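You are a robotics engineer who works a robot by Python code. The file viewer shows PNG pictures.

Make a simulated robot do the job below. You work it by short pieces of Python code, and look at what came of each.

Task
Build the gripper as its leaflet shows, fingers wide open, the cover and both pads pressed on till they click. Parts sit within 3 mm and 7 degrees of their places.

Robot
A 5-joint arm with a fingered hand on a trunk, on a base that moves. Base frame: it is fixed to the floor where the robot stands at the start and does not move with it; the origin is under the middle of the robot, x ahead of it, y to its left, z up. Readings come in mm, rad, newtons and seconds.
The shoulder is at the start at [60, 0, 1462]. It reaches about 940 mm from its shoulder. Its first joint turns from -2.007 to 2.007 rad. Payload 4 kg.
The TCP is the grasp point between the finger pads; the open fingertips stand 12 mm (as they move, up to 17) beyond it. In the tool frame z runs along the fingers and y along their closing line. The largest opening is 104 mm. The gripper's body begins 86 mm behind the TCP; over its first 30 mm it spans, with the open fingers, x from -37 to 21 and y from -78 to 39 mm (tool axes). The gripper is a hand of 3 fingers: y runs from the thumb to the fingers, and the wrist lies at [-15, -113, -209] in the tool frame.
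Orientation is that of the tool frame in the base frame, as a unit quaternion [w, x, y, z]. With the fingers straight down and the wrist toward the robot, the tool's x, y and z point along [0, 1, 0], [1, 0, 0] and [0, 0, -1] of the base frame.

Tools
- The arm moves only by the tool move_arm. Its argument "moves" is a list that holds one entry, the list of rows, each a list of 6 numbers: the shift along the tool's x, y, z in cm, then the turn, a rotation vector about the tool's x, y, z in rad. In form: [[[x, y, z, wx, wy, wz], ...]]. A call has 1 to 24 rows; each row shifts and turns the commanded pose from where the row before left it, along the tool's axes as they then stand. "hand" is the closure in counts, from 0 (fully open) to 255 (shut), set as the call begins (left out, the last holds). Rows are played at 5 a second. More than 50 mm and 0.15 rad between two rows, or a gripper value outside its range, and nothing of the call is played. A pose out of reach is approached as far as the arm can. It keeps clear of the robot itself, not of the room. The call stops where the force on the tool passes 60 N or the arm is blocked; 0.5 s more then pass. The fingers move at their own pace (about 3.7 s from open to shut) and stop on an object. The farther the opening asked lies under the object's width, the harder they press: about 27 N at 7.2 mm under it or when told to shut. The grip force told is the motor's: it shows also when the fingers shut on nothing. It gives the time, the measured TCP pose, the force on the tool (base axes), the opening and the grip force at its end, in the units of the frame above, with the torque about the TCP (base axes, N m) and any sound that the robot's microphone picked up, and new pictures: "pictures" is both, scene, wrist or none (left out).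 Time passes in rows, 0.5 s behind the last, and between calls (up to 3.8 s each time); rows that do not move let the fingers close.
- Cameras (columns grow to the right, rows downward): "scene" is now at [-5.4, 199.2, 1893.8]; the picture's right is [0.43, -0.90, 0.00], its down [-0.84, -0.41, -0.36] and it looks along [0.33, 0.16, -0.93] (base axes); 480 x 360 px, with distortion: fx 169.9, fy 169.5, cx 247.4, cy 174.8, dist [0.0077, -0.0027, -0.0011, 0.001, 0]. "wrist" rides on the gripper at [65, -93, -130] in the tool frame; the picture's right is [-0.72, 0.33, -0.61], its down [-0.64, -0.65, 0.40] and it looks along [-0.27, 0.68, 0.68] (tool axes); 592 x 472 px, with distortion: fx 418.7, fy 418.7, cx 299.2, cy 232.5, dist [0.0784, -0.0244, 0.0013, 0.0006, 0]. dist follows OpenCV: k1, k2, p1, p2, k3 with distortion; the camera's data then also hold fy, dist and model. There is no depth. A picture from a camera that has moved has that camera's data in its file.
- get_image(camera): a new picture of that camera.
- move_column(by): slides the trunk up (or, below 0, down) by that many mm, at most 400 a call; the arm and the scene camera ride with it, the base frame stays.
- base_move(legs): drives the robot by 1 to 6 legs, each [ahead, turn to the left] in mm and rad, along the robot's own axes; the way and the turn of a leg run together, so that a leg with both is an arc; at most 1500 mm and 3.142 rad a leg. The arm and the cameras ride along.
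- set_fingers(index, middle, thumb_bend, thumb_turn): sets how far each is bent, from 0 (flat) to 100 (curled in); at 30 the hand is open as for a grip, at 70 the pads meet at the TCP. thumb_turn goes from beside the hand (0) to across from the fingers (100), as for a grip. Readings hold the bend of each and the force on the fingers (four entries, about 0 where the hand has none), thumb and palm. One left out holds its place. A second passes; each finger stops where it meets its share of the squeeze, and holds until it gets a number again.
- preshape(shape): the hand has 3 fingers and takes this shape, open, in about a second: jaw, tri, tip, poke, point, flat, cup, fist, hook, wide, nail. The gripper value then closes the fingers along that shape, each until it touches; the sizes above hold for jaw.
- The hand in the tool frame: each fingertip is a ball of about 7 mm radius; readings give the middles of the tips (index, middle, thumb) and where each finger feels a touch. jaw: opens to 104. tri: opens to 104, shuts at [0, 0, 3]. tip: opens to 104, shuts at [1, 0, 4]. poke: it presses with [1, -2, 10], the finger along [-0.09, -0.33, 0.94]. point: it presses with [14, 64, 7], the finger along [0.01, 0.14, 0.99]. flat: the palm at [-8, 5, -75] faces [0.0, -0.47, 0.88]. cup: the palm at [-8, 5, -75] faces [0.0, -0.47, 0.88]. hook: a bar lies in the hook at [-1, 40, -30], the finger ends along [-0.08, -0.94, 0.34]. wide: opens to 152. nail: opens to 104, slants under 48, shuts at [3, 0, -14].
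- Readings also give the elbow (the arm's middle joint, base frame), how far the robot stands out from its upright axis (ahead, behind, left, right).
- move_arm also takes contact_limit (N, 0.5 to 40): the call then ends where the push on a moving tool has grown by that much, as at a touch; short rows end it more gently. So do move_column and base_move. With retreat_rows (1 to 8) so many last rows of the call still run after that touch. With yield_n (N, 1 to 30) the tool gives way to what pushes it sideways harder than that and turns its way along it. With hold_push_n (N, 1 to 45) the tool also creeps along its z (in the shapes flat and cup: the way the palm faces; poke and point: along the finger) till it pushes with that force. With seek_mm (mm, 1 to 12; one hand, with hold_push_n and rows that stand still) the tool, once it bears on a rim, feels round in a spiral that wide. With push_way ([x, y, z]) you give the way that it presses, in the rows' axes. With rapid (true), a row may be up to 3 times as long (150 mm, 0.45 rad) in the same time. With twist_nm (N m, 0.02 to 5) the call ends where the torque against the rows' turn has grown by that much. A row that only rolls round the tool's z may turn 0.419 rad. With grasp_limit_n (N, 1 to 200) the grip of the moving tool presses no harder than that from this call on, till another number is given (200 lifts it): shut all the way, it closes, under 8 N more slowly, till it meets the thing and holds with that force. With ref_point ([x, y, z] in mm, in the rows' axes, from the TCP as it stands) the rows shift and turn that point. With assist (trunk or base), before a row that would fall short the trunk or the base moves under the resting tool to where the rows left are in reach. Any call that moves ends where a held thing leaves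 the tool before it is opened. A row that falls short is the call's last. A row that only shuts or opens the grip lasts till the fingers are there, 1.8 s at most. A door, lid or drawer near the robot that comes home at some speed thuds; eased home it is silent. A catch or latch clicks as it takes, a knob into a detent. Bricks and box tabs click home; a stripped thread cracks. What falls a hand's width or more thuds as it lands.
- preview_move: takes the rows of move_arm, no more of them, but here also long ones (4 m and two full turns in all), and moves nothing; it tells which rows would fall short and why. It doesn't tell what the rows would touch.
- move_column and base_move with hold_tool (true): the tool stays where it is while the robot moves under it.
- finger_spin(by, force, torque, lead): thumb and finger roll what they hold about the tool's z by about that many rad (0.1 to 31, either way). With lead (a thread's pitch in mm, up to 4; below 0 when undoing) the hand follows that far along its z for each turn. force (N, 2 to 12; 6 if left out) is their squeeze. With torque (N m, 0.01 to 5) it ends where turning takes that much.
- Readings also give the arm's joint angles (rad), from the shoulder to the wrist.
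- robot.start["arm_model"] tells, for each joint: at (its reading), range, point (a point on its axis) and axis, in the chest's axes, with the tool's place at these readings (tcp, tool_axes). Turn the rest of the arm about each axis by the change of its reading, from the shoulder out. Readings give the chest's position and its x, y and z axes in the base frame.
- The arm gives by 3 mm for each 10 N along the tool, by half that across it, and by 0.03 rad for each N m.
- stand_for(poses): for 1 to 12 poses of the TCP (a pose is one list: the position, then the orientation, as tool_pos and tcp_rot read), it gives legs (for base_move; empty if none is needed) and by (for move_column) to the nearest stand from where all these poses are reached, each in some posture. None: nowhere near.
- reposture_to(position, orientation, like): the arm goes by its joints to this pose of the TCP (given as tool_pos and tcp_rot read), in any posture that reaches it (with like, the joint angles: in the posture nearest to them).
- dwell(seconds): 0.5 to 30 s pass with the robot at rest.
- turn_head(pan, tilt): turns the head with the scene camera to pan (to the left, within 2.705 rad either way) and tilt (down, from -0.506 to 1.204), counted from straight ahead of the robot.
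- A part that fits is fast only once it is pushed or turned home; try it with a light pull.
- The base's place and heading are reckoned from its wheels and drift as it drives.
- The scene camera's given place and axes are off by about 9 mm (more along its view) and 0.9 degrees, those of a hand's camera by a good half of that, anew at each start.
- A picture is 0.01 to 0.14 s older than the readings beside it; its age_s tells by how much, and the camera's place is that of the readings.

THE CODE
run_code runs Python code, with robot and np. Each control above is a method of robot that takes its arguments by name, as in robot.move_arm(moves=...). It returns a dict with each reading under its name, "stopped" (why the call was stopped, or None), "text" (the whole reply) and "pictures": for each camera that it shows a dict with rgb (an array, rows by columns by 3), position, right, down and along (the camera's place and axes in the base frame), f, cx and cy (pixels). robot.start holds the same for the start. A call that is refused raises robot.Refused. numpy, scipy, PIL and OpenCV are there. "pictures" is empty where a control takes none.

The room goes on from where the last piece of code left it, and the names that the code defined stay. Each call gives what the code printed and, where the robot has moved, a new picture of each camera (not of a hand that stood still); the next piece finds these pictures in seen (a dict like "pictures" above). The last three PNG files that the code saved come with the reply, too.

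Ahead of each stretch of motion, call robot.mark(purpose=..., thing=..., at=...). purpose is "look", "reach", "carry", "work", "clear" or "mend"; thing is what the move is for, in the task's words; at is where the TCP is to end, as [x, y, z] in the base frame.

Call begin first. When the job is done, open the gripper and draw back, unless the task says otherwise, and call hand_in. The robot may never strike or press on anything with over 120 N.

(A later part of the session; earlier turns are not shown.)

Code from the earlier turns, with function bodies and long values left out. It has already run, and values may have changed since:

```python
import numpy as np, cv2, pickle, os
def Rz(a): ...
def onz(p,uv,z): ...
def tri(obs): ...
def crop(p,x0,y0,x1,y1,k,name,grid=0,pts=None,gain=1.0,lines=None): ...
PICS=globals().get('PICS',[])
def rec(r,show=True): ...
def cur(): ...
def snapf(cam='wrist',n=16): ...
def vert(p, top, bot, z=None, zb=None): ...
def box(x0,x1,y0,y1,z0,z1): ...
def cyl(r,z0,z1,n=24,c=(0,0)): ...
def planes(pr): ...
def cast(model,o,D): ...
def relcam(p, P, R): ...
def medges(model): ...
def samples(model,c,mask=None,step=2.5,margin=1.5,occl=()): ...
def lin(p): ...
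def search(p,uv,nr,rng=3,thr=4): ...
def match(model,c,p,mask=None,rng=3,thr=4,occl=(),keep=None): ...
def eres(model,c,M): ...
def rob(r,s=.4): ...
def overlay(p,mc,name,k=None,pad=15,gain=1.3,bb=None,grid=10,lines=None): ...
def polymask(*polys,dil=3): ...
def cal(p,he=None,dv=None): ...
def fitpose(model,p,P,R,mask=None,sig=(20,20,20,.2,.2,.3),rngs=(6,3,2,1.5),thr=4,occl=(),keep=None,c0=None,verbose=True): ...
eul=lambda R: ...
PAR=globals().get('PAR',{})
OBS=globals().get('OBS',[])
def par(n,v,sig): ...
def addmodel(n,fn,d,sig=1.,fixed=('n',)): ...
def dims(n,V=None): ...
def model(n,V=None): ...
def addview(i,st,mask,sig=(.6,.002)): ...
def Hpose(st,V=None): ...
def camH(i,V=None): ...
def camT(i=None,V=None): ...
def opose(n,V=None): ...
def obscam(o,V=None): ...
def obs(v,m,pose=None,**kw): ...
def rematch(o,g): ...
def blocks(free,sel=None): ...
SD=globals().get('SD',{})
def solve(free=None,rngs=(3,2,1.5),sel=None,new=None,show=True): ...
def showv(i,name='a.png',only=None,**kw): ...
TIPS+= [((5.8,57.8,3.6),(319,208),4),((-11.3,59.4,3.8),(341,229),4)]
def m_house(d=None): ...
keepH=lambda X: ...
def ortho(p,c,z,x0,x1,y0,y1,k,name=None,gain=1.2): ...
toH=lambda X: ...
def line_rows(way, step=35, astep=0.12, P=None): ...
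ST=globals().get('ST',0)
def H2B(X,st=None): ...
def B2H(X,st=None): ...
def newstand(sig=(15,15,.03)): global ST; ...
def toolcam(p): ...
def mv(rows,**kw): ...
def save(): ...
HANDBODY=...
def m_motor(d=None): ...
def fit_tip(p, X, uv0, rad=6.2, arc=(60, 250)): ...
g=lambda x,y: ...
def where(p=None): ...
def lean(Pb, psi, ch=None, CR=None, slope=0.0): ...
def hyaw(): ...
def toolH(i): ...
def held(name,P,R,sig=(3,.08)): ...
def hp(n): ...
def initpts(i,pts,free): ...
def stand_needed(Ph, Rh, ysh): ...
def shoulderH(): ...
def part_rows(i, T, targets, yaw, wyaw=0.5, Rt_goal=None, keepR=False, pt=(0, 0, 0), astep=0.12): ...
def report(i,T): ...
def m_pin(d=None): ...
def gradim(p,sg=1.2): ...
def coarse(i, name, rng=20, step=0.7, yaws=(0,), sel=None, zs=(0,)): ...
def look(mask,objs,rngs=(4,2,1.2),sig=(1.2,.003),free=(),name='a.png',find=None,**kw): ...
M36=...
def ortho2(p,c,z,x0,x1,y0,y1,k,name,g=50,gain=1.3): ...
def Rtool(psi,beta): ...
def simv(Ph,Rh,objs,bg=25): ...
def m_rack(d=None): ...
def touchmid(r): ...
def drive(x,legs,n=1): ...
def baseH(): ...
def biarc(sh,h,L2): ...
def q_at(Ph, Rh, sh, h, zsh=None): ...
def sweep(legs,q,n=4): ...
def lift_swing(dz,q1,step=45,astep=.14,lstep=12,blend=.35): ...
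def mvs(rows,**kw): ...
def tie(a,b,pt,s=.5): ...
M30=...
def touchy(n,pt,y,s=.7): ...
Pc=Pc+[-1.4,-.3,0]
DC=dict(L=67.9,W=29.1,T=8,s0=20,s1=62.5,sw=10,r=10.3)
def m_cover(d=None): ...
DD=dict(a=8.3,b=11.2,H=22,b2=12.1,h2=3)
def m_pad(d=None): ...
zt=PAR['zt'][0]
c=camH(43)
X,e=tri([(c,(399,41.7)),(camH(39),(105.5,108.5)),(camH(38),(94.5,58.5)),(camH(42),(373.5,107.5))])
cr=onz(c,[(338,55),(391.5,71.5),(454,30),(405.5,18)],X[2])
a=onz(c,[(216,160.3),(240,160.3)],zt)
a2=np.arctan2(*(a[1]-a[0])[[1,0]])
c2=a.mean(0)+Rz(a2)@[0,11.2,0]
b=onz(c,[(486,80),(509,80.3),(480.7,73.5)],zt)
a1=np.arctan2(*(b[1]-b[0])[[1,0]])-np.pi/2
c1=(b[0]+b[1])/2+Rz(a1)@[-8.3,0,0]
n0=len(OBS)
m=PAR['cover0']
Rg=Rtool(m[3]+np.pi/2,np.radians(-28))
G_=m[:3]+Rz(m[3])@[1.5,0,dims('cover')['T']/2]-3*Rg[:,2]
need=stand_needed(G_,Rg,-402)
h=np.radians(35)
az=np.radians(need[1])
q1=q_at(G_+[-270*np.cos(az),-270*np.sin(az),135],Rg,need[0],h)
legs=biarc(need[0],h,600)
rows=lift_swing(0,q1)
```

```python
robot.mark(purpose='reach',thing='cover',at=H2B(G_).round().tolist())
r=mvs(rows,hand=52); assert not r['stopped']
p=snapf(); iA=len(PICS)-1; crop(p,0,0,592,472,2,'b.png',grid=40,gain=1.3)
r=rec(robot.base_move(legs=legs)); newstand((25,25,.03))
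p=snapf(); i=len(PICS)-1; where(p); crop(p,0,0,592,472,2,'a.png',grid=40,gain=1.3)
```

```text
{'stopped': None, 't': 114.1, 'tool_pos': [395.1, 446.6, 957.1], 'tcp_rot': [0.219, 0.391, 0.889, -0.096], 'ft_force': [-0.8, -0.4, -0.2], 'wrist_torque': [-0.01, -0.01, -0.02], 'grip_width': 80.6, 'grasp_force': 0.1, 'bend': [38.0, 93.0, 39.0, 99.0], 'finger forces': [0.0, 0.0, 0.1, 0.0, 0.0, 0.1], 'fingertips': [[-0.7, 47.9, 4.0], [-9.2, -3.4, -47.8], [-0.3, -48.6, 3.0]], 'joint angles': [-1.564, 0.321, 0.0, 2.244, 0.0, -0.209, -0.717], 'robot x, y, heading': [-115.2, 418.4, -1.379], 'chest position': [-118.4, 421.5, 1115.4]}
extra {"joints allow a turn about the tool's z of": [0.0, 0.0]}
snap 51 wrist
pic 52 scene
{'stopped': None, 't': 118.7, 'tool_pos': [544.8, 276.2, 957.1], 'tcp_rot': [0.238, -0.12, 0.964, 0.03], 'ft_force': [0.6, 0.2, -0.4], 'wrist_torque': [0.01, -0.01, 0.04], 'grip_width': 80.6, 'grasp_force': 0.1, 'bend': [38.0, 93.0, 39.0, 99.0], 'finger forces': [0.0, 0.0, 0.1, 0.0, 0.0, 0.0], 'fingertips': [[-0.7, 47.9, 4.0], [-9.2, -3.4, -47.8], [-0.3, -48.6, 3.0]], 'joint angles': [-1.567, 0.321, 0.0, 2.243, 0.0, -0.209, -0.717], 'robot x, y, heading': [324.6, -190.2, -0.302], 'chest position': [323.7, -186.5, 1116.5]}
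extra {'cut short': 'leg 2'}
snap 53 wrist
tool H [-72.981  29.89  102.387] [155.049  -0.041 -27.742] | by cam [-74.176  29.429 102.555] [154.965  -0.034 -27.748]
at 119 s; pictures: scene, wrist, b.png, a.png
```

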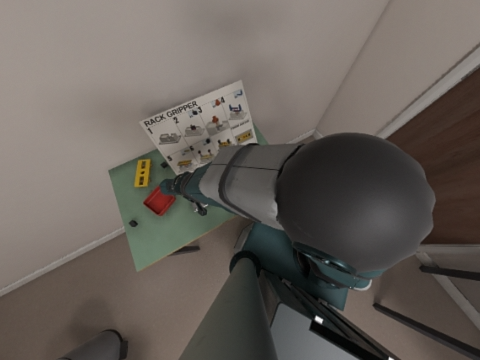

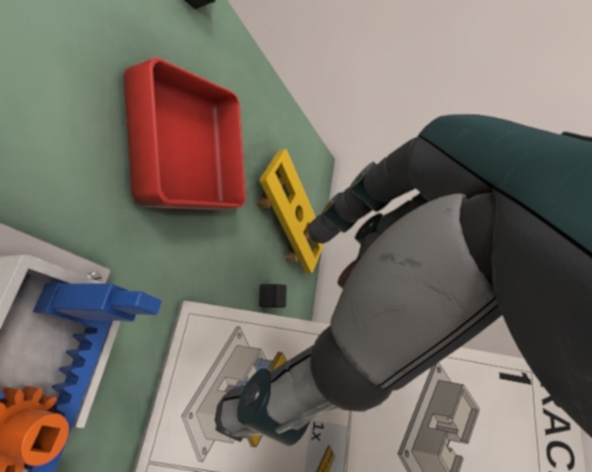

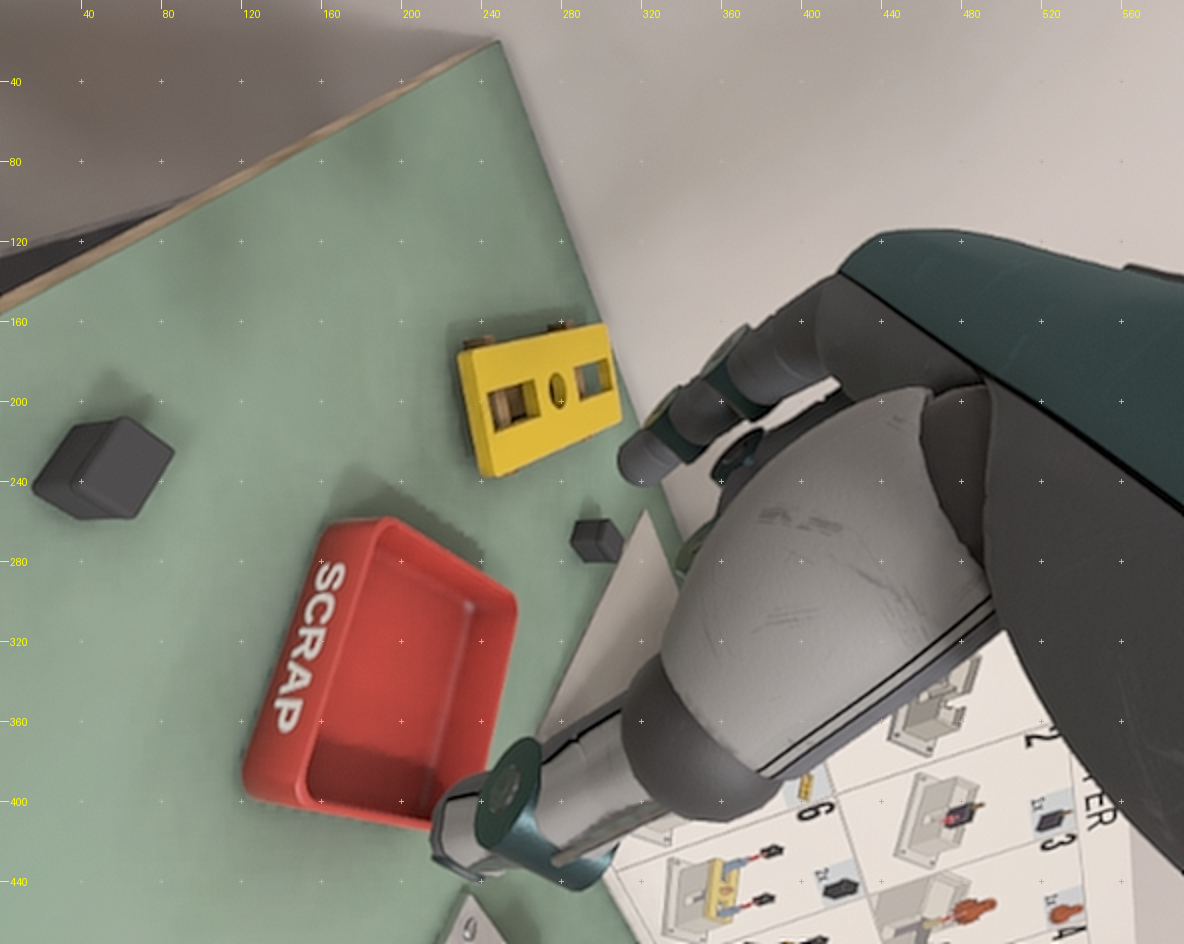

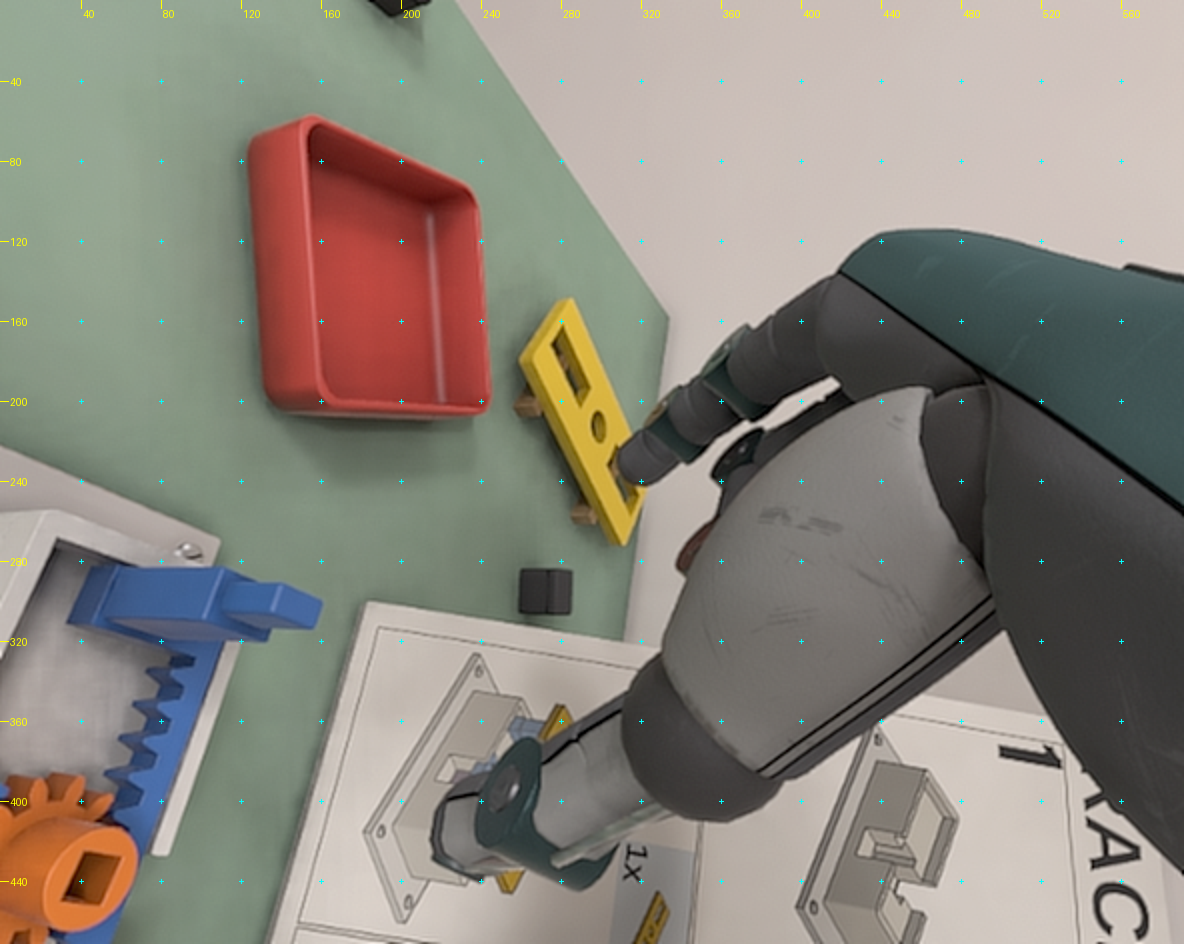

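```python
print(r['text'])
M80=polymask(HANDBODY,[(372,160),(322,200),(307,228),(318,244),(350,232),(400,200)],[(315,345),(262,367),(220,395),(213,430),(290,446),(335,405)])
addview(51,7,M80,sig=(1.2,.003)); addview(53,8,M80,sig=(1.2,.003))
n0=len(OBS); objs=[('rack','rackLH'),('rack','rackRH2'),('house',None),('pin','pinH3')]
for m_,n_ in objs: obs(53,m_,n_,occl=[o for o in objs if o!=(m_,n_)],**(dict(keep=keepH) if m_=='house' else {}))
obs(53,'cover','cover0')
cv=PAR['cover0']; initpts(53,[('inBL',(27,269)) if False else ((-dims('house')['Li'],-dims('house')['Wi'],0),(27,269)),((cv[0],cv[1],cv[2]+8.15),(298.8,212)),((.2,0,17.1),(48,438.5))],['st8','dv53'])
solve(['st8','dv53'],rngs=(4,2,1.5),show=False); obs(53,'pad','padB0')
for m_,n_ in (('cover','cover0'),('pad','padA0'),('pad','padB0')): obs(51,m_,n_)
coarse(51,'dv51',rng=6)
solve(['st8','dv53','dv51','st7','dv47','dv48','dv49','dv50','cover0','padA0','padB0','d_cover','d_pad','dv42','dv43','dv35','dv38','dv39','st6','rackL0','rackLH','pinH3'],rngs=(3,2,1.2),new=OBS[n0:]); print(shoulderH())
showv(53,'a.png',k=4,grid=20); showv(51,'b.png',k=5,grid=20,gain=1.8)
```

```text
t: 118.7
tool_pos: [544.8, 276.2, 957.1]
tcp_rot: [0.238, -0.12, 0.964, 0.03]
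ft_force: [0.6, 0.2, -0.4]
wrist_torque: [0.01, -0.01, 0.04]
grip_width: 80.6
grasp_force: 0.1
shape: tip
bend: [38.0, 93.0, 39.0, 99.0]
finger forces: [0.0, 0.0, 0.1, 0.0, 0.0, 0.0]
fingertips: [[-0.7, 47.9, 4.0], [-9.2, -3.4, -47.8], [-0.3, -48.6, 3.0]]
joint angles: [-1.567, 0.321, 0.0, 2.243, 0.0, -0.209, -0.717]
elbow: [423.7, -67.2, 1423.5]
trunk travel left (down, up): [-629.0, 361.0]
robot x, y, heading: [324.6, -190.2, -0.302]
stands out: [286.0, 286.0, 561.0, 326.0]
chest position: [323.7, -186.5, 1116.5]
chest axes: [[0.9553, -0.2955, 0.0002], [0.2955, 0.9553, -0.0002], [-0.0001, 0.0002, 1.0]]
head pan, tilt: [0.45, 1.201]
cut short: leg 2
init res [[0.1, -0.1], [-0.0, -0.1], [-0.1, 0.1]]
coarse dv51 [3338.69    5.2     1.      0.      0.  ]
st8 [564.634 209.482] -50.68 +- [1.24 1.26] 0.18
dv53 [ 0.016 -0.012 -0.111] [-0.05 -0.19  0.04] +- [1.2  1.2  0.33] [0.05 0.08 0.17]
dv51 [1.443 0.24  0.067] [ 0.08 -0.01 -0.04] +- [0.82 0.85 0.8 ] [0.13 0.09 0.11]
st7 [567.851 199.838] -50.72 +- [0.61 0.62] 0.09
dv47 [-0.474 -1.256 -0.504] [ 0.14 -0.07  0.08] +- [0.71 0.73 0.47] [0.12 0.13 0.11]
dv48 [ 0.665 -0.341 -0.12 ] [0.04 0.06 0.08] +- [0.64 0.66 0.49] [0.12 0.11 0.1 ]
dv49 [-0.618  1.46  -1.06 ] [ 0.02  0.05 -0.06] +- [0.63 0.65 0.38] [0.11 0.09 0.09]
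dv50 [-1.032 -0.066 -0.107] [0.01 0.06 0.14] +- [0.65 0.7  0.51] [0.1 0.1 0.1]
cover0 [-226.567  243.574  -40.809] 66.56 +- [0.41 0.48 0.27] 0.1
padA0 [-333.924   35.749] 19.14 +- [0.58 0.48] 0.54
padB0 [-128.032  236.045] -75.79 +- [0.4  0.52] 1.92
d_cover {'L': 68.55, 'W': 29.41, 'T': 8.16, 's0': 20.62, 's1': 62.86, 'sw': 9.23, 'r': 9.4}
d_pad {'a': 8.74, 'b': 11.12, 'H': 21.92, 'b2': 12.23, 'h2': 2.91}
dv42 [ 0.247  0.354 -0.087] [-0.03  0.02  0.02] +- [0.87 0.89 0.83] [0.11 0.09 0.12]
dv43 [-0.36  -0.379 -0.199] [0.02 0.01 0.02] +- [0.87 0.88 0.49] [0.09 0.06 0.12]
dv35 [ 0.566 -0.222 -0.571] [-0.1   0.11  0.04] +- [0.35 0.17 0.25] [0.05 0.08 0.04]
dv38 [ 0.981 -0.252  0.669] [-0.05  0.12  0.23] +- [0.25 0.12 0.18] [0.04 0.06 0.04]
dv39 [ 0.585 -0.668 -0.162] [-0.04  0.08  0.05] +- [0.35 0.17 0.29] [0.05 0.07 0.04]
st6 [560.493 212.725] -50.08 +- [1.34 1.25] 0.17
rackL0 [-247.66  -113.633] 85.33 +- [0.84 0.6 ] 0.19
rackLH [-54.914   0.535  -9.995] -1.55 +- [0.08 0.13 0.17] 0.14
pinH3 [  0.229  -0.047 -10.38 ] -5.54 +- [0.11 0.11 0.16] 0.28
[(35, 'house', 597, 0.15), (35, 'pin', 84, 0.25), (38, 'house', 616, 0.15), (38, 'pin', 162, 0.27), (39, 'rack', 137, 0.18), (39, 'house', 484, 0.17), (39, 'pin', 154, 0.25), (42, 'rack', 132, 0.17), (43, 'rack', 125, 0.09), (47, 'house', 331, 0.21), (47, 'rack', 31, 0.21), (48, 'house', 234, 0.24), (48, 'pin', 9, 0.08), (48, 'rack', 76, 0.23), (49, 'house', 249, 0.12), (49, 'pin', 40, 0.47), (49, 'rack', 108, 0.25), (50, 'rack', 134, 0.22), (50, 'rack', 153, 0.21), (50, 'house', 217, 0.23), (50, 'pin', 129, 0.26), (42, 'cover', 184, 0.13), (42, 'pad', 53, 0.2), (43, 'cover', 211, 0.14), (43, 'pad', 74, 0.17), (43, 'pad', 51, 0.2), (35, 'cover', 256, 0.11), (38, 'cover', 266, 0.13), (39, 'cover', 248, 0.13), (53, 'rack', 370, 0.24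), (53, 'rack', 1, 0.41), (53, 'house', 180, 0.18), (53, 'pin', 172, 0.19), (53, 'cover', 204, 0.16), (53, 'pad', 46, 0.16), (51, 'cover', 226, 0.13), (51, 'pad', 94, 0.12), (51, 'pad', 34, 0.32)]
(array([ 203.804, -404.282,  261.787]), np.float64(33.380696010618514))
at 119 s; pictures: a.png, b.png
```

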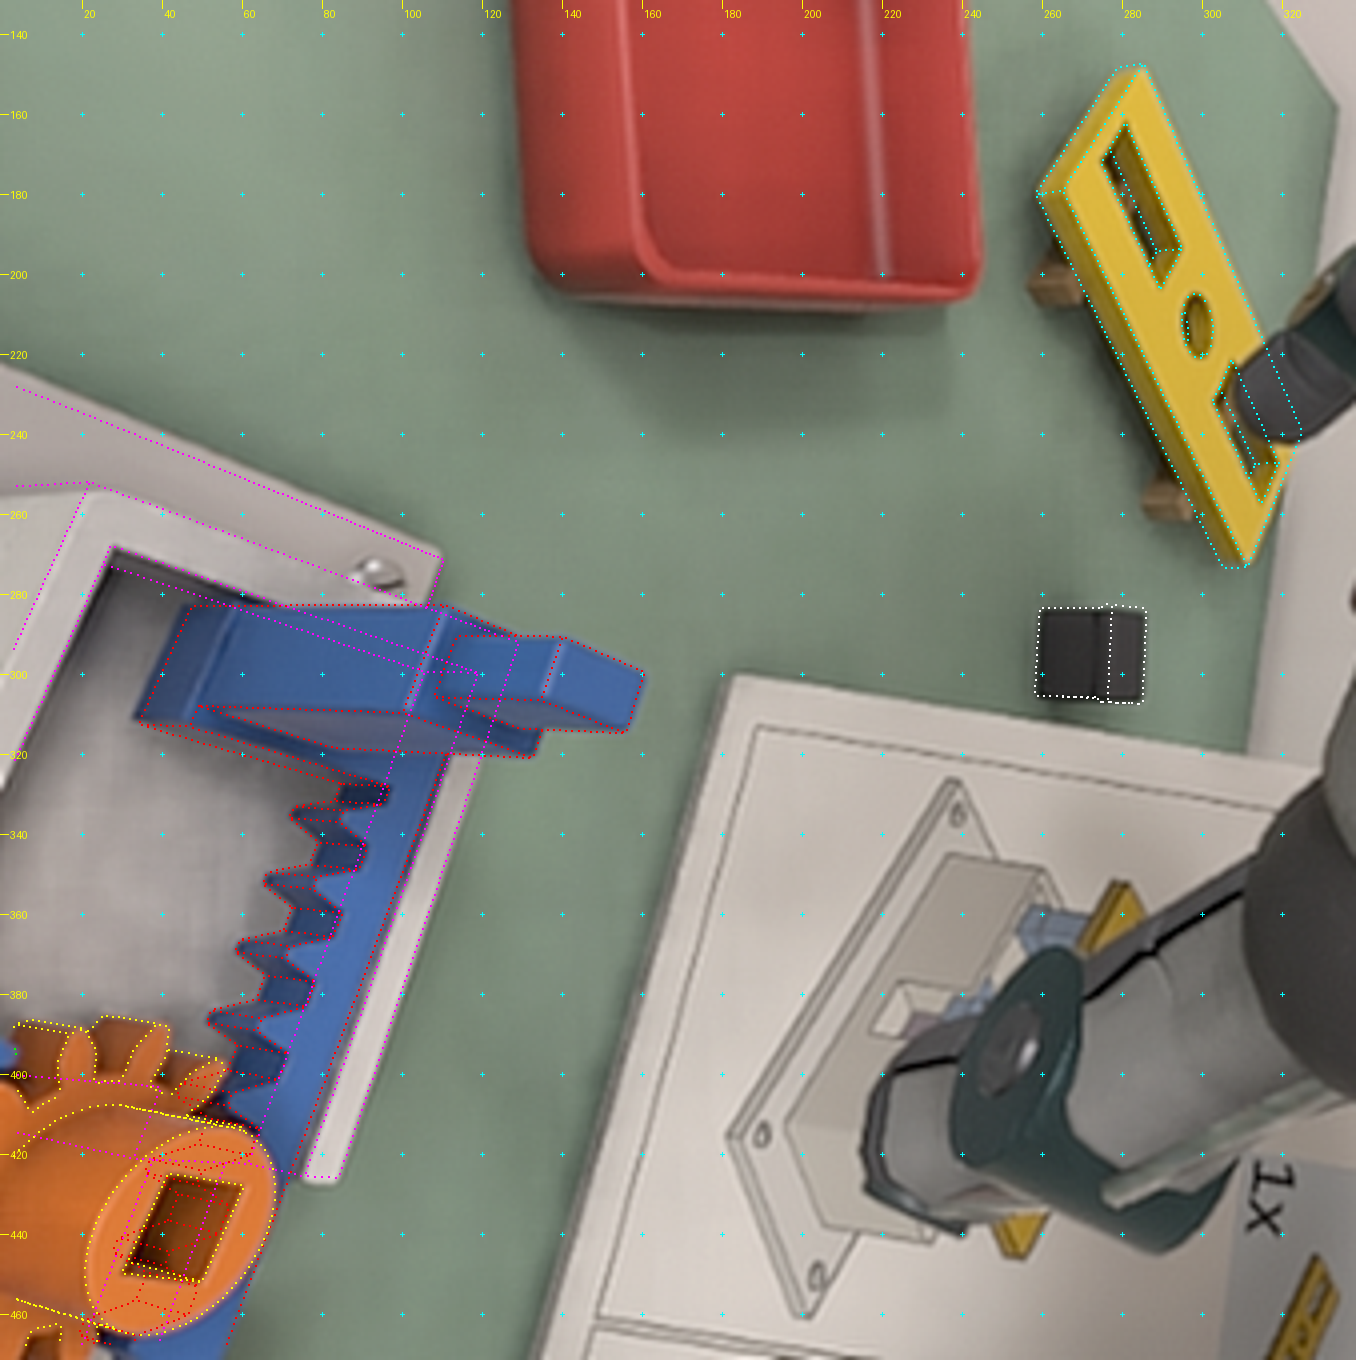

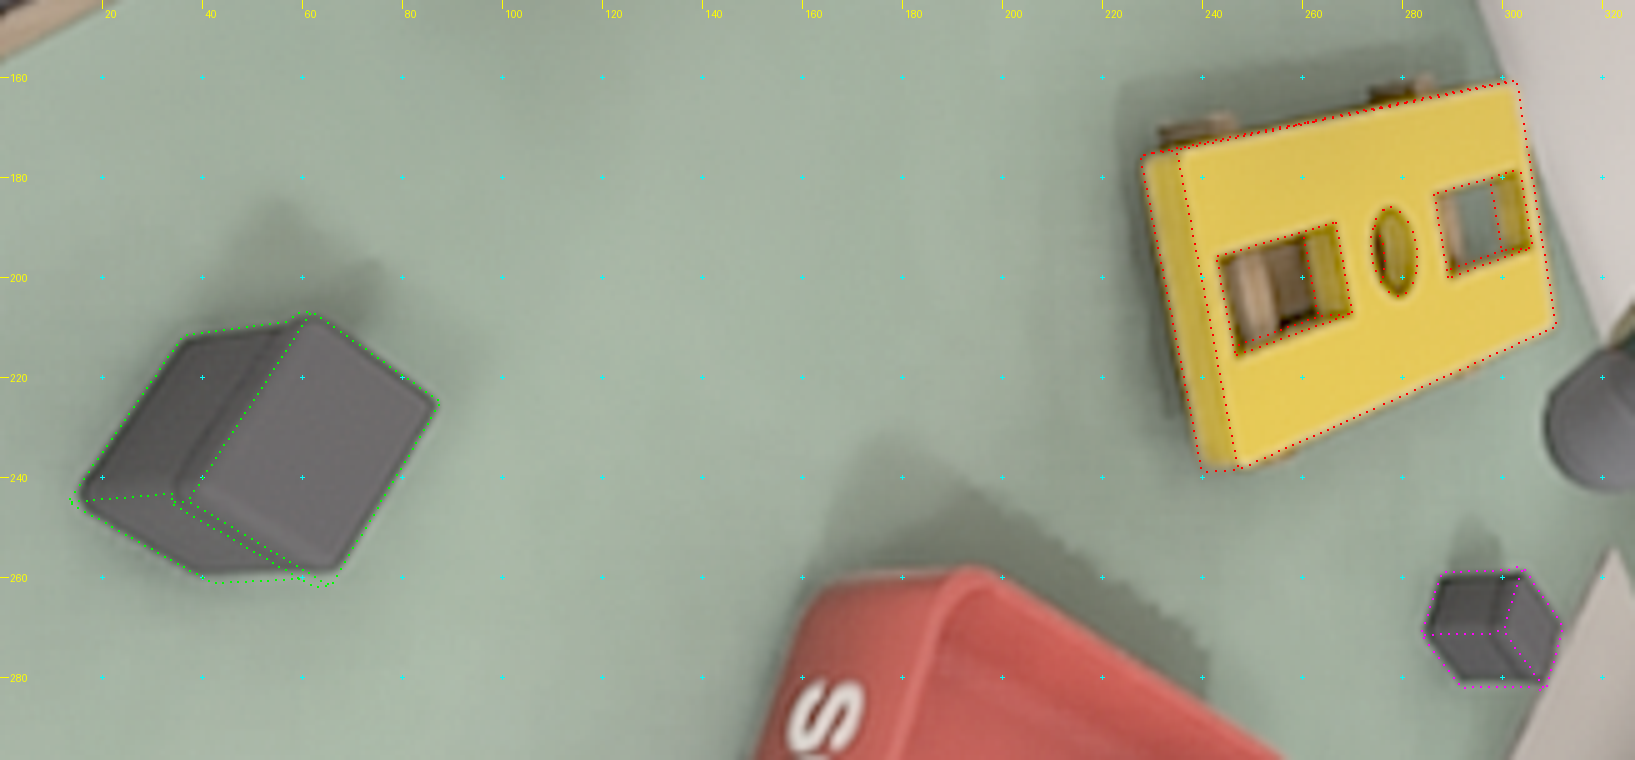

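```python
m=PAR['cover0']; G_=m[:3]+Rz(m[3])@[1.5,0,dims('cover')['T']/2]-3*Rg[:,2]
pit,ro,q,ok=lean(H2B(G_),hyaw()+m[3]+np.pi/2); print(q,ok,G_)
Pt,Rt=toolH(53)
rows=line_rows([(H2B(G_+[22,-32,62]),pit,ro,35),(H2B(G_+[0,0,24]),pit,ro,18)],P=H2B(Pt))
r=mv(rows)
i=look(M80,[('cover','cover0')],rngs=(3,2,1.2),find=6,k=4); Pt,Rt=toolH(i); Po,Ro=opose('cover0'); print(PAR['dv%d'%i],'tips in cover',(Pt+np.array(cur()['fingertips'])@Rt.T-Po)@Ro,len(OBS[-1]['M']['I']))
```

```text
[-1.59   1.221  1.003  0.128 -0.727] True [-226.529  243.657  -34.082]
{'stopped': None, 't': 121.4, 'tool_pos': [608.1, 537.5, 845.5], 'tcp_rot': [0.237, -0.133, 0.962, 0.03], 'ft_force': [1.1, -0.1, 1.4], 'wrist_torque': [0.01, -0.02, -0.02], 'grip_width': 80.6, 'grasp_force': 0.0, 'bend': [38.0, 93.0, 39.0, 99.0], 'finger forces': [0.1, 0.0, 0.0, 0.0, 0.1, 0.0], 'fingertips': [[-0.7, 47.9, 4.0], [-9.2, -3.4, -47.8], [-0.3, -48.6, 3.0]], 'joint angles': [-1.59, 1.168, 0.0, 1.028, 0.0, 0.162, -0.721], 'robot x, y, heading': [324.6, -190.2, -0.302], 'chest position': [323.8, -186.5, 1116.5]}
extra {"joints allow a turn about the tool's z of": [0.0, 0.0]}
snap 54 wrist
tool H [-226.235  241.459   -9.213] [156.352   0.305 -27.638] | by cam [-226.426  241.91    -9.94 ] [156.373   0.215 -27.703]
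coarse dv54 [4612.81    0.4     1.2     0.      0.  ]
[ 0.934  0.47   0.544  0.001 -0.001  0.006] tips in cover [[  1.44   48.051  28.289]
 [-15.051  -3.14   78.236]
 [  0.874 -48.449  29.283]] 528
at 121 s; pictures: scene, wrist, a.png
```

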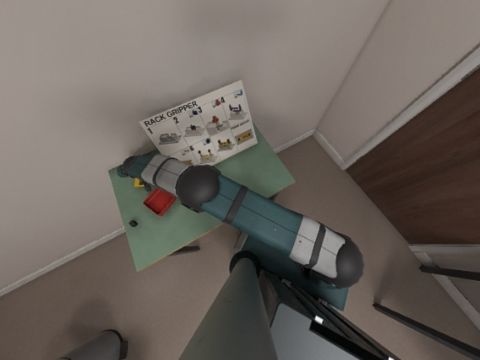

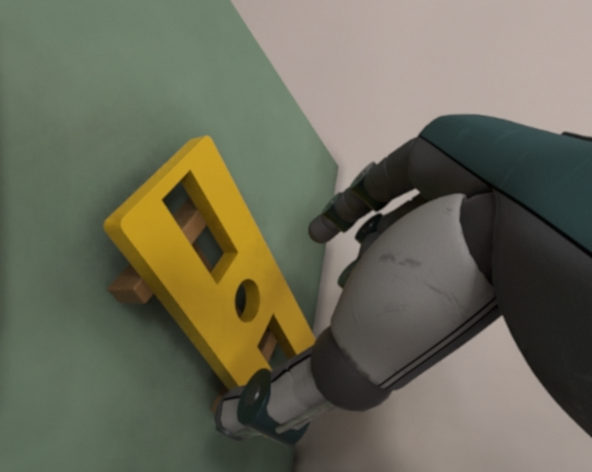

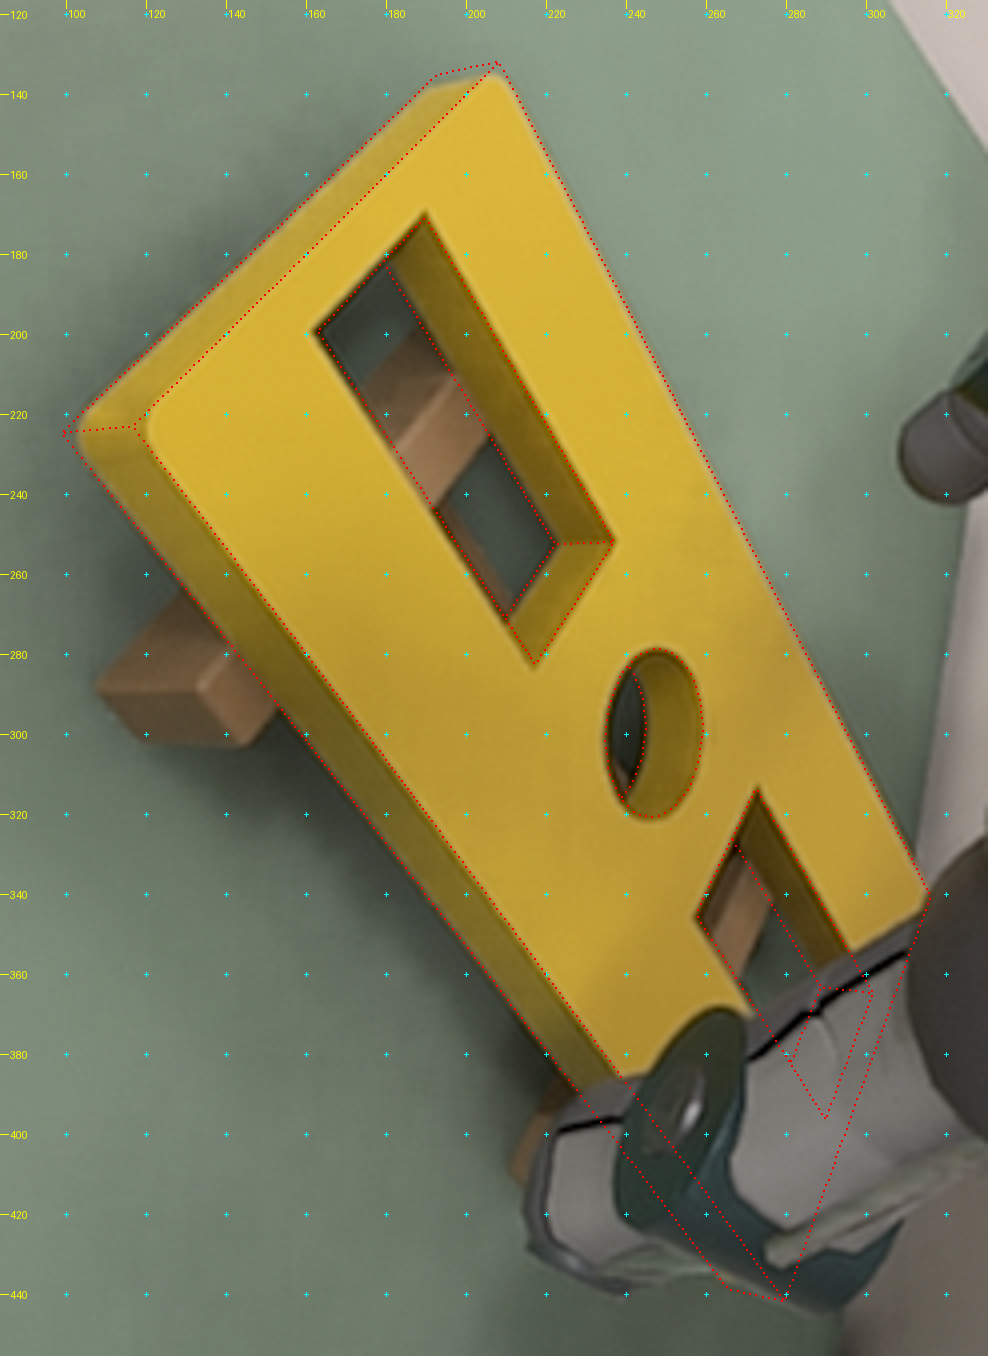

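```python
uv=fit_tip(PICS[54],cur()['fingertips'][0],(321,229)); TIPS.append((cur()['fingertips'][0],uv,2))
solve(rngs=(1.5,1.2),new=[o for o in OBS if o['m']=='cover'],show=False); print(PAR['he'],{k:round(v,2) for k,v in dims('cover').items()},PAR['cover0'],PAR['dv54'],PAR['zt'],PAR['rackLH'],PAR['rackRH2'],PAR['pinH3'])
m=PAR['cover0']; Pt,Rt=toolH(54); G_=m[:3]+Rz(m[3])@[1.5,0,dims('cover')['T']/2]-3*Rt[:,2]
rows=line_rows([(H2B(G_),None,None,7)],P=H2B(Pt))
r=mv(rows,hand=66)
M70=polymask(HANDBODY,[(372,160),(322,200),(303,232),(316,250),(350,236),(400,200)],[(315,335),(262,358),(225,385),(215,425),(290,440),(335,405)])
i=look(M70,[('cover','cover0')],rngs=(3,2,1.2),find=4,k=3); Pt,Rt=toolH(i); Po,Ro=opose('cover0'); tp=(Pt+np.array(cur()['fingertips'])@Rt.T-Po)@Ro; print(PAR['dv%d'%i],'tips in cover',tp,len(OBS[-1]['M']['I']))
```

```text
tip [321.038 229.553] radius mm 6.793400400116336 pred [320.503 230.928]
[-0.625  6.262 -8.295  0.005  0.003 -0.006] {'L': 68.51, 'W': 29.33, 'T': 7.96, 's0': 20.37, 's1': 63.2, 'sw': 9.62, 'r': 9.61} [-226.636  242.192  -40.661    1.161] [ 0.133 -0.111  0.78   0.     0.     0.003] [-54.308] [-54.836   0.502 -10.023  -0.026] [ 55.394   0.81  -10.009   3.139] [  0.193  -0.014 -10.277  -0.095]
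{'stopped': None, 't': 122.5, 'tool_pos': [611.4, 537.6, 819.3], 'tcp_rot': [0.239, -0.133, 0.962, 0.031], 'ft_force': [0.6, 0.2, 0.9], 'wrist_torque': [0.01, 0.01, -0.01], 'grip_width': 76.7, 'grasp_force': 0.1, 'bend': [40.0, 93.0, 41.0, 99.0], 'finger forces': [0.1, 0.0, 0.0, 0.0, 0.1, 0.1], 'fingertips': [[-0.3, 45.7, 4.2], [-9.2, -3.4, -47.8], [0.1, -46.3, 2.5]], 'joint angles': [-1.587, 1.227, 0.0, 0.99, 0.0, 0.141, -0.724], 'robot x, y, heading': [324.6, -190.2, -0.302], 'chest position': [323.9, -186.2, 1116.4]}
extra {"joints allow a turn about the tool's z of": [0.0, 0.0]}
snap 55 wrist
tool H [-224.909  243.675  -35.532] [156.561   0.225 -27.873] | by cam [-226.354  245.77   -36.684] [156.487   0.239 -27.856]
coarse dv55 [4582.72   -0.8    -0.      0.      0.  ]
[-0.708 -1.071  0.982 -0.     0.001  0.003] tips in cover [[  4.179  46.339   1.081]
 [-12.083  -2.598  51.427]
 [  3.232 -45.658   2.762]] 517
at 123 s; pictures: scene, wrist, a.png
```

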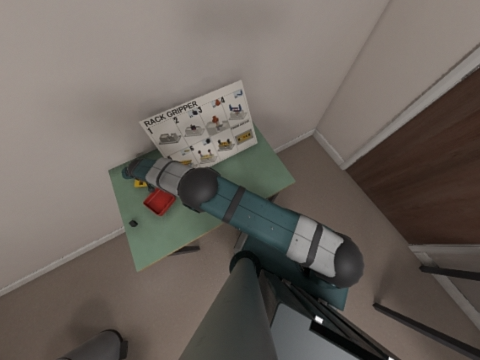

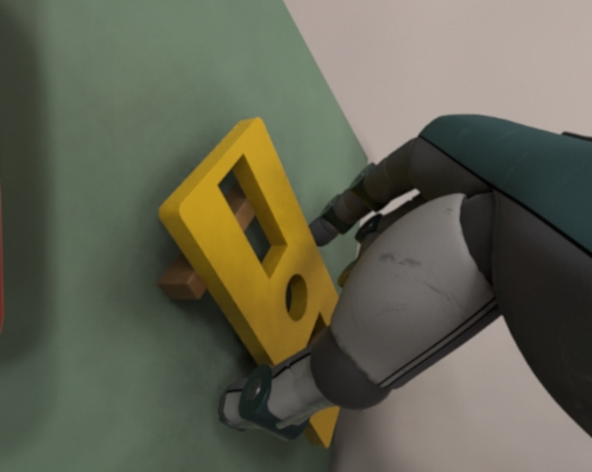

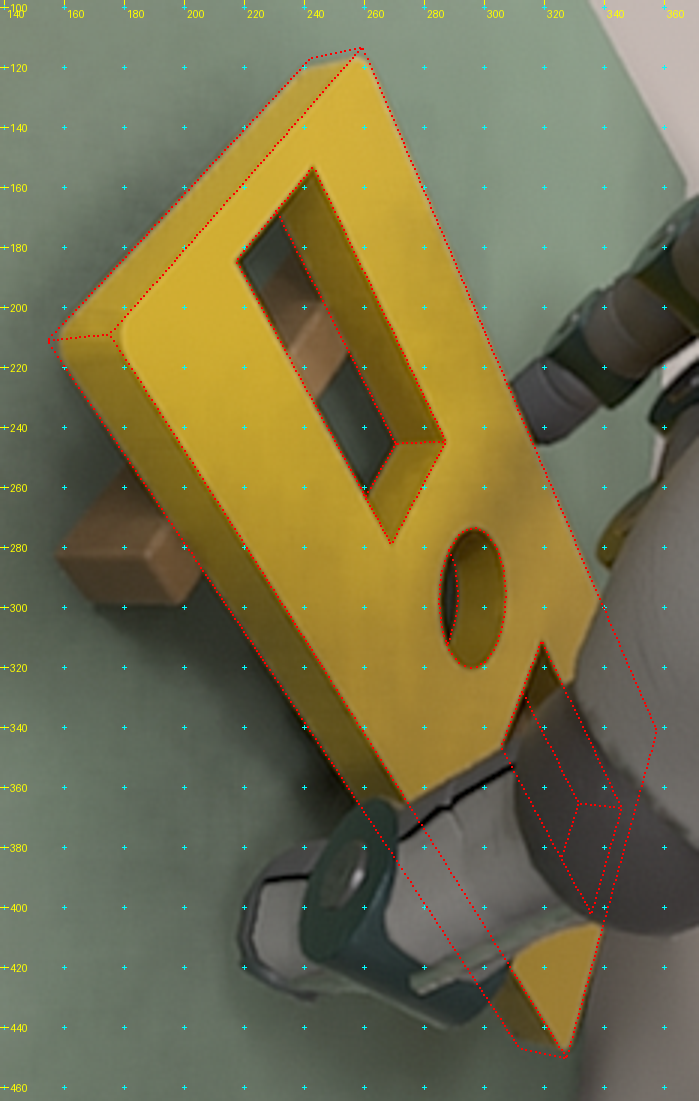

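```python
e=Ro@(np.array([1.5,0,3.7])-(tp[0]+tp[2])/2)
r=mv(line_rows([(H2B(Pt+e),None,None,1.5)],P=H2B(Pt)))
i=look(M70,[('cover','cover0')],rngs=(3,2,1.2),find=4,k=3); Pt,Rt=toolH(i); tp=(Pt+np.array(cur()['fingertips'])@Rt.T-Po)@Ro; print('tips in cover',tp); mid=(tp[0]+tp[2])/2
if abs(mid[2]-3.8)<1.1 and abs(mid[0]-1.2)<2:
    r=mv([[0]*6]*3,hand=255,grasp_limit_n=16)
    held('T_c',Rt.T@(Po-Pt),Rt.T@Ro,sig=(3,.1)); PAR['T_c'][1]=touchmid(r)[1]
    p=snapf(); i=len(PICS)-1; crop(p,140,90,400,470,3,'b.png',grid=20,gain=1.3)
```

```text
{'stopped': None, 't': 123.2, 'tool_pos': [608.2, 538.6, 820.5], 'tcp_rot': [0.238, -0.133, 0.962, 0.032], 'ft_force': [0.3, 0.7, 1.2], 'wrist_torque': [-0.01, 0.0, 0.03], 'grip_width': 76.7, 'grasp_force': 0.0, 'bend': [40.0, 93.0, 41.0, 99.0], 'finger forces': [0.0, 0.0, 0.0, 0.0, 0.0, 0.1], 'fingertips': [[-0.3, 45.7, 4.2], [-9.2, -3.4, -47.8], [0.1, -46.3, 2.5]], 'joint angles': [-1.588, 1.218, 0.0, 1.007, 0.0, 0.133, -0.721], 'robot x, y, heading': [324.6, -190.2, -0.302], 'chest position': [323.8, -186.4, 1116.5]}
extra {"joints allow a turn about the tool's z of": [0.0, 0.0]}
snap 56 wrist
tool H [-227.704  241.823  -34.332] [156.593   0.1   -27.778] | by cam [-226.978  241.025  -34.496] [156.488   0.084 -27.777]
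coarse dv56 [4373.92    0.8     0.8     0.      0.  ]
tips in cover [[  1.325  46.113   2.856]
 [-14.874  -2.962  53.088]
 [  0.483 -45.888   4.319]]
{'stopped': None, 't': 125.3, 'tool_pos': [608.3, 538.7, 821.0], 'tcp_rot': [0.238, -0.133, 0.962, 0.031], 'ft_force': [0.0, 0.5, -0.3], 'wrist_torque': [0.0, 0.02, -0.01], 'grip_width': 50.4, 'grasp_force': 15.7, 'bend': [50.0, 98.0, 50.0, 100.0], 'finger forces': [15.4, 0.0, 0.0, 0.0, 15.4, 0.0], 'fingertips': [[0.3, 32.0, 3.8], [-8.4, -3.0, -55.1], [0.0, -34.6, 3.0]], 'joint angles': [-1.588, 1.216, 0.0, 1.005, 0.0, 0.136, -0.721], 'robot x, y, heading': [324.6, -190.2, -0.302], 'chest position': [323.8, -186.4, 1116.5]}
extra {'mean force': [-0.12, -0.18, -0.04], 'touch': [[-0.2, 28.5, 4.0], None, [0.1, -29.0, 3.0]], "joints allow a turn about the tool's z of": [0.0, 0.0]}
snap 57 wrist
at 125 s; pictures: scene, wrist, a.png, b.png
```

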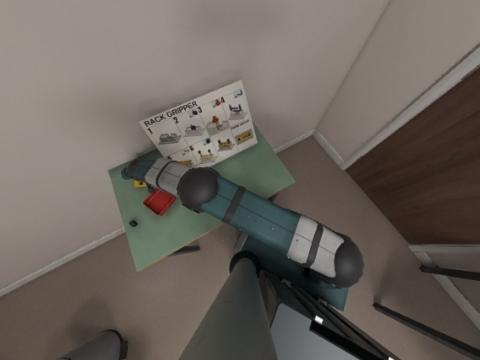

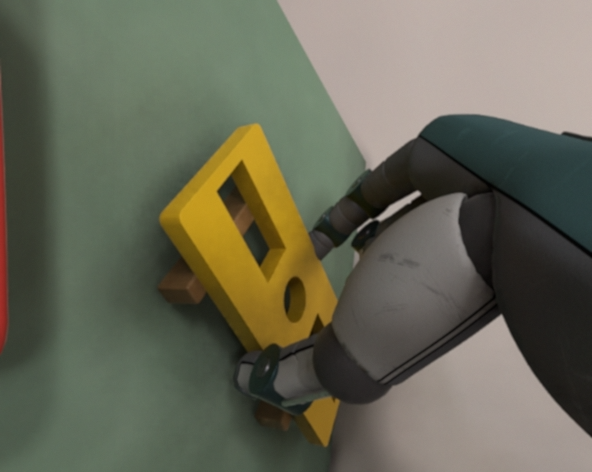

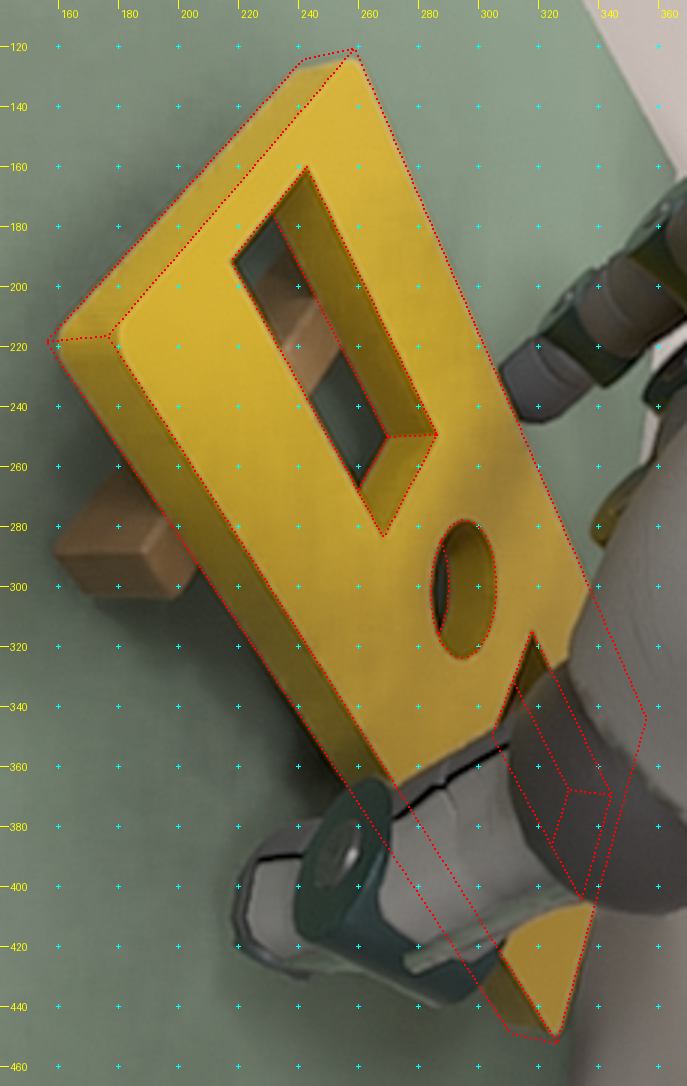

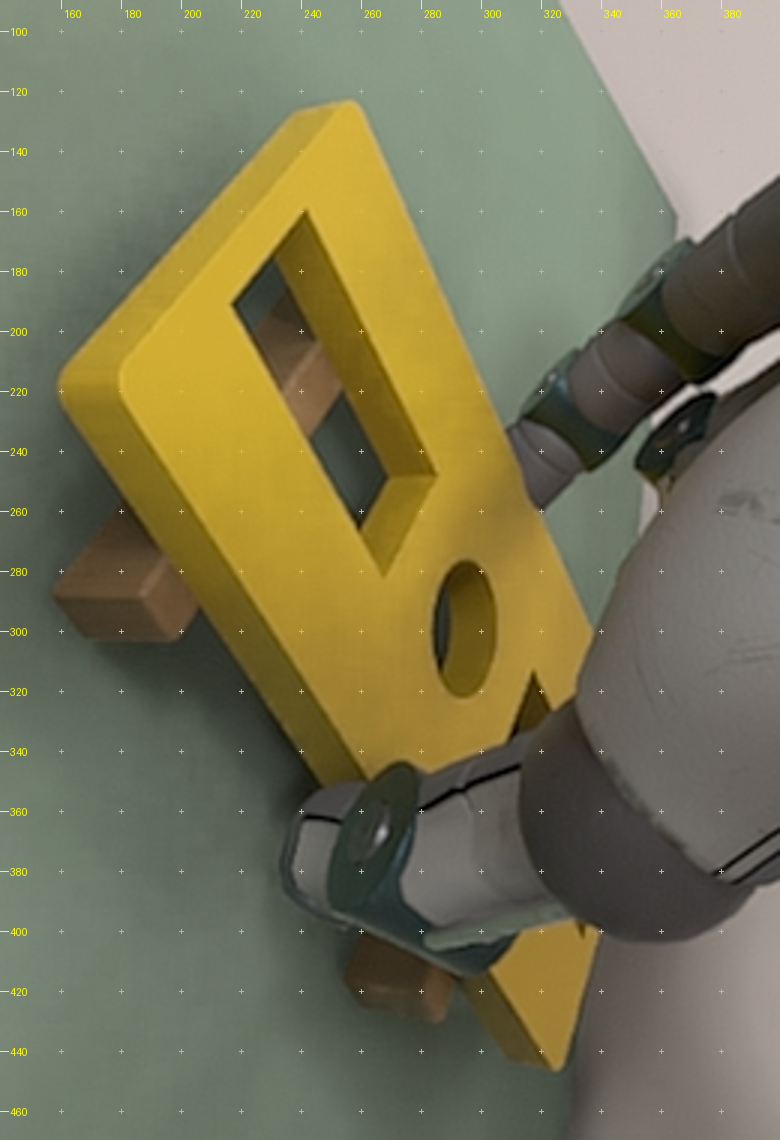

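```python
MCV=polymask(HANDBODY,[(365,165),(315,215),(308,232),(320,258),(345,245),(400,200)],[(315,333),(270,342),(240,352),(232,385),(298,416),(330,395)],dil=2)
addview(57,ST,MCV); obs(57,'cover','T_c'); touchy('T_c',(0,0,4),-.3); solve(['T_c'],rngs=(4,2,1.2),show=False); report(57,'T_c')
robot.mark(purpose='carry',thing='cover',at=H2B([0,0,7]).round().tolist())
Pt=toolH(56)[0]
rows=line_rows([(H2B(Pt+[0,0,24]),None,None,8),(H2B([-220,200,45]),None,None,24),(H2B([-175,60,95]),None,None,32),(H2B([-85,-5,95]),None,None,28)],P=H2B(Pt))
r=mv(rows)
p=snapf(); i=len(PICS)-1; addview(i,ST,MCV,sig=(1.2,.003)); held('T_c2',*opose('T_c'),sig=(2,.1)); tie('T_c','T_c2',(0,0,4)); obs(i,'cover','T_c2'); solve(['T_c2'],rngs=(8,5,3,2,1.2)); report(i,'T_c2'); showv(i,'a.png',k=3,grid=20)
```

```text
he [-0.625  6.262 -8.295] [ 0.276  0.187 -0.35 ] dv [0. 0. 0.] tool [-225.924  241.728  -34.334] 
part in H [-226.079  242.43   -41.456] [66.652 -0.042 -0.087] [('cover', 504, 0.07)]
{'stopped': None, 't': 128.8, 'tool_pos': [507.8, 271.1, 949.1], 'tcp_rot': [0.241, -0.156, 0.957, 0.04], 'ft_force': [0.0, 0.1, -0.9], 'wrist_torque': [0.03, -0.04, 0.0], 'grip_width': 50.4, 'grasp_force': 16.2, 'bend': [50.0, 100.0, 52.0, 100.0], 'finger forces': [15.6, 0.0, 0.1, 0.0, 15.7, 0.0], 'fingertips': [[0.1, 32.9, 4.3], [-9.2, -2.6, -57.9], [0.6, -33.9, 2.4]], 'joint angles': [-1.635, 0.312, 0.0, 2.3, 0.0, -0.264, -0.728], 'robot x, y, heading': [324.6, -190.2, -0.302], 'chest position': [323.8, -186.2, 1116.4]}
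extra {'touch': [[0.4, 28.9, 4.3], None, [1.6, -29.1, 2.7]], "joints allow a turn about the tool's z of": [0.0, 0.0]}
snap 58 wrist
T_c2 [3.401 0.83  6.739] [ 0.05 -0.05  0.76] +- [0.07 0.15 0.15] [0.09 0.08 0.1 ]
[(58, 'cover', 506, 0.13)]
he [-0.625  6.262 -8.295] [ 0.276  0.187 -0.35 ] dv [0. 0. 0.] tool [-84.503  -4.03   93.744] 
part in H [-85.211  -3.567  86.198] [68.941 -0.518  0.405] [('cover', 506, 0.13)]
at 129 s; pictures: scene, wrist, a.png
```

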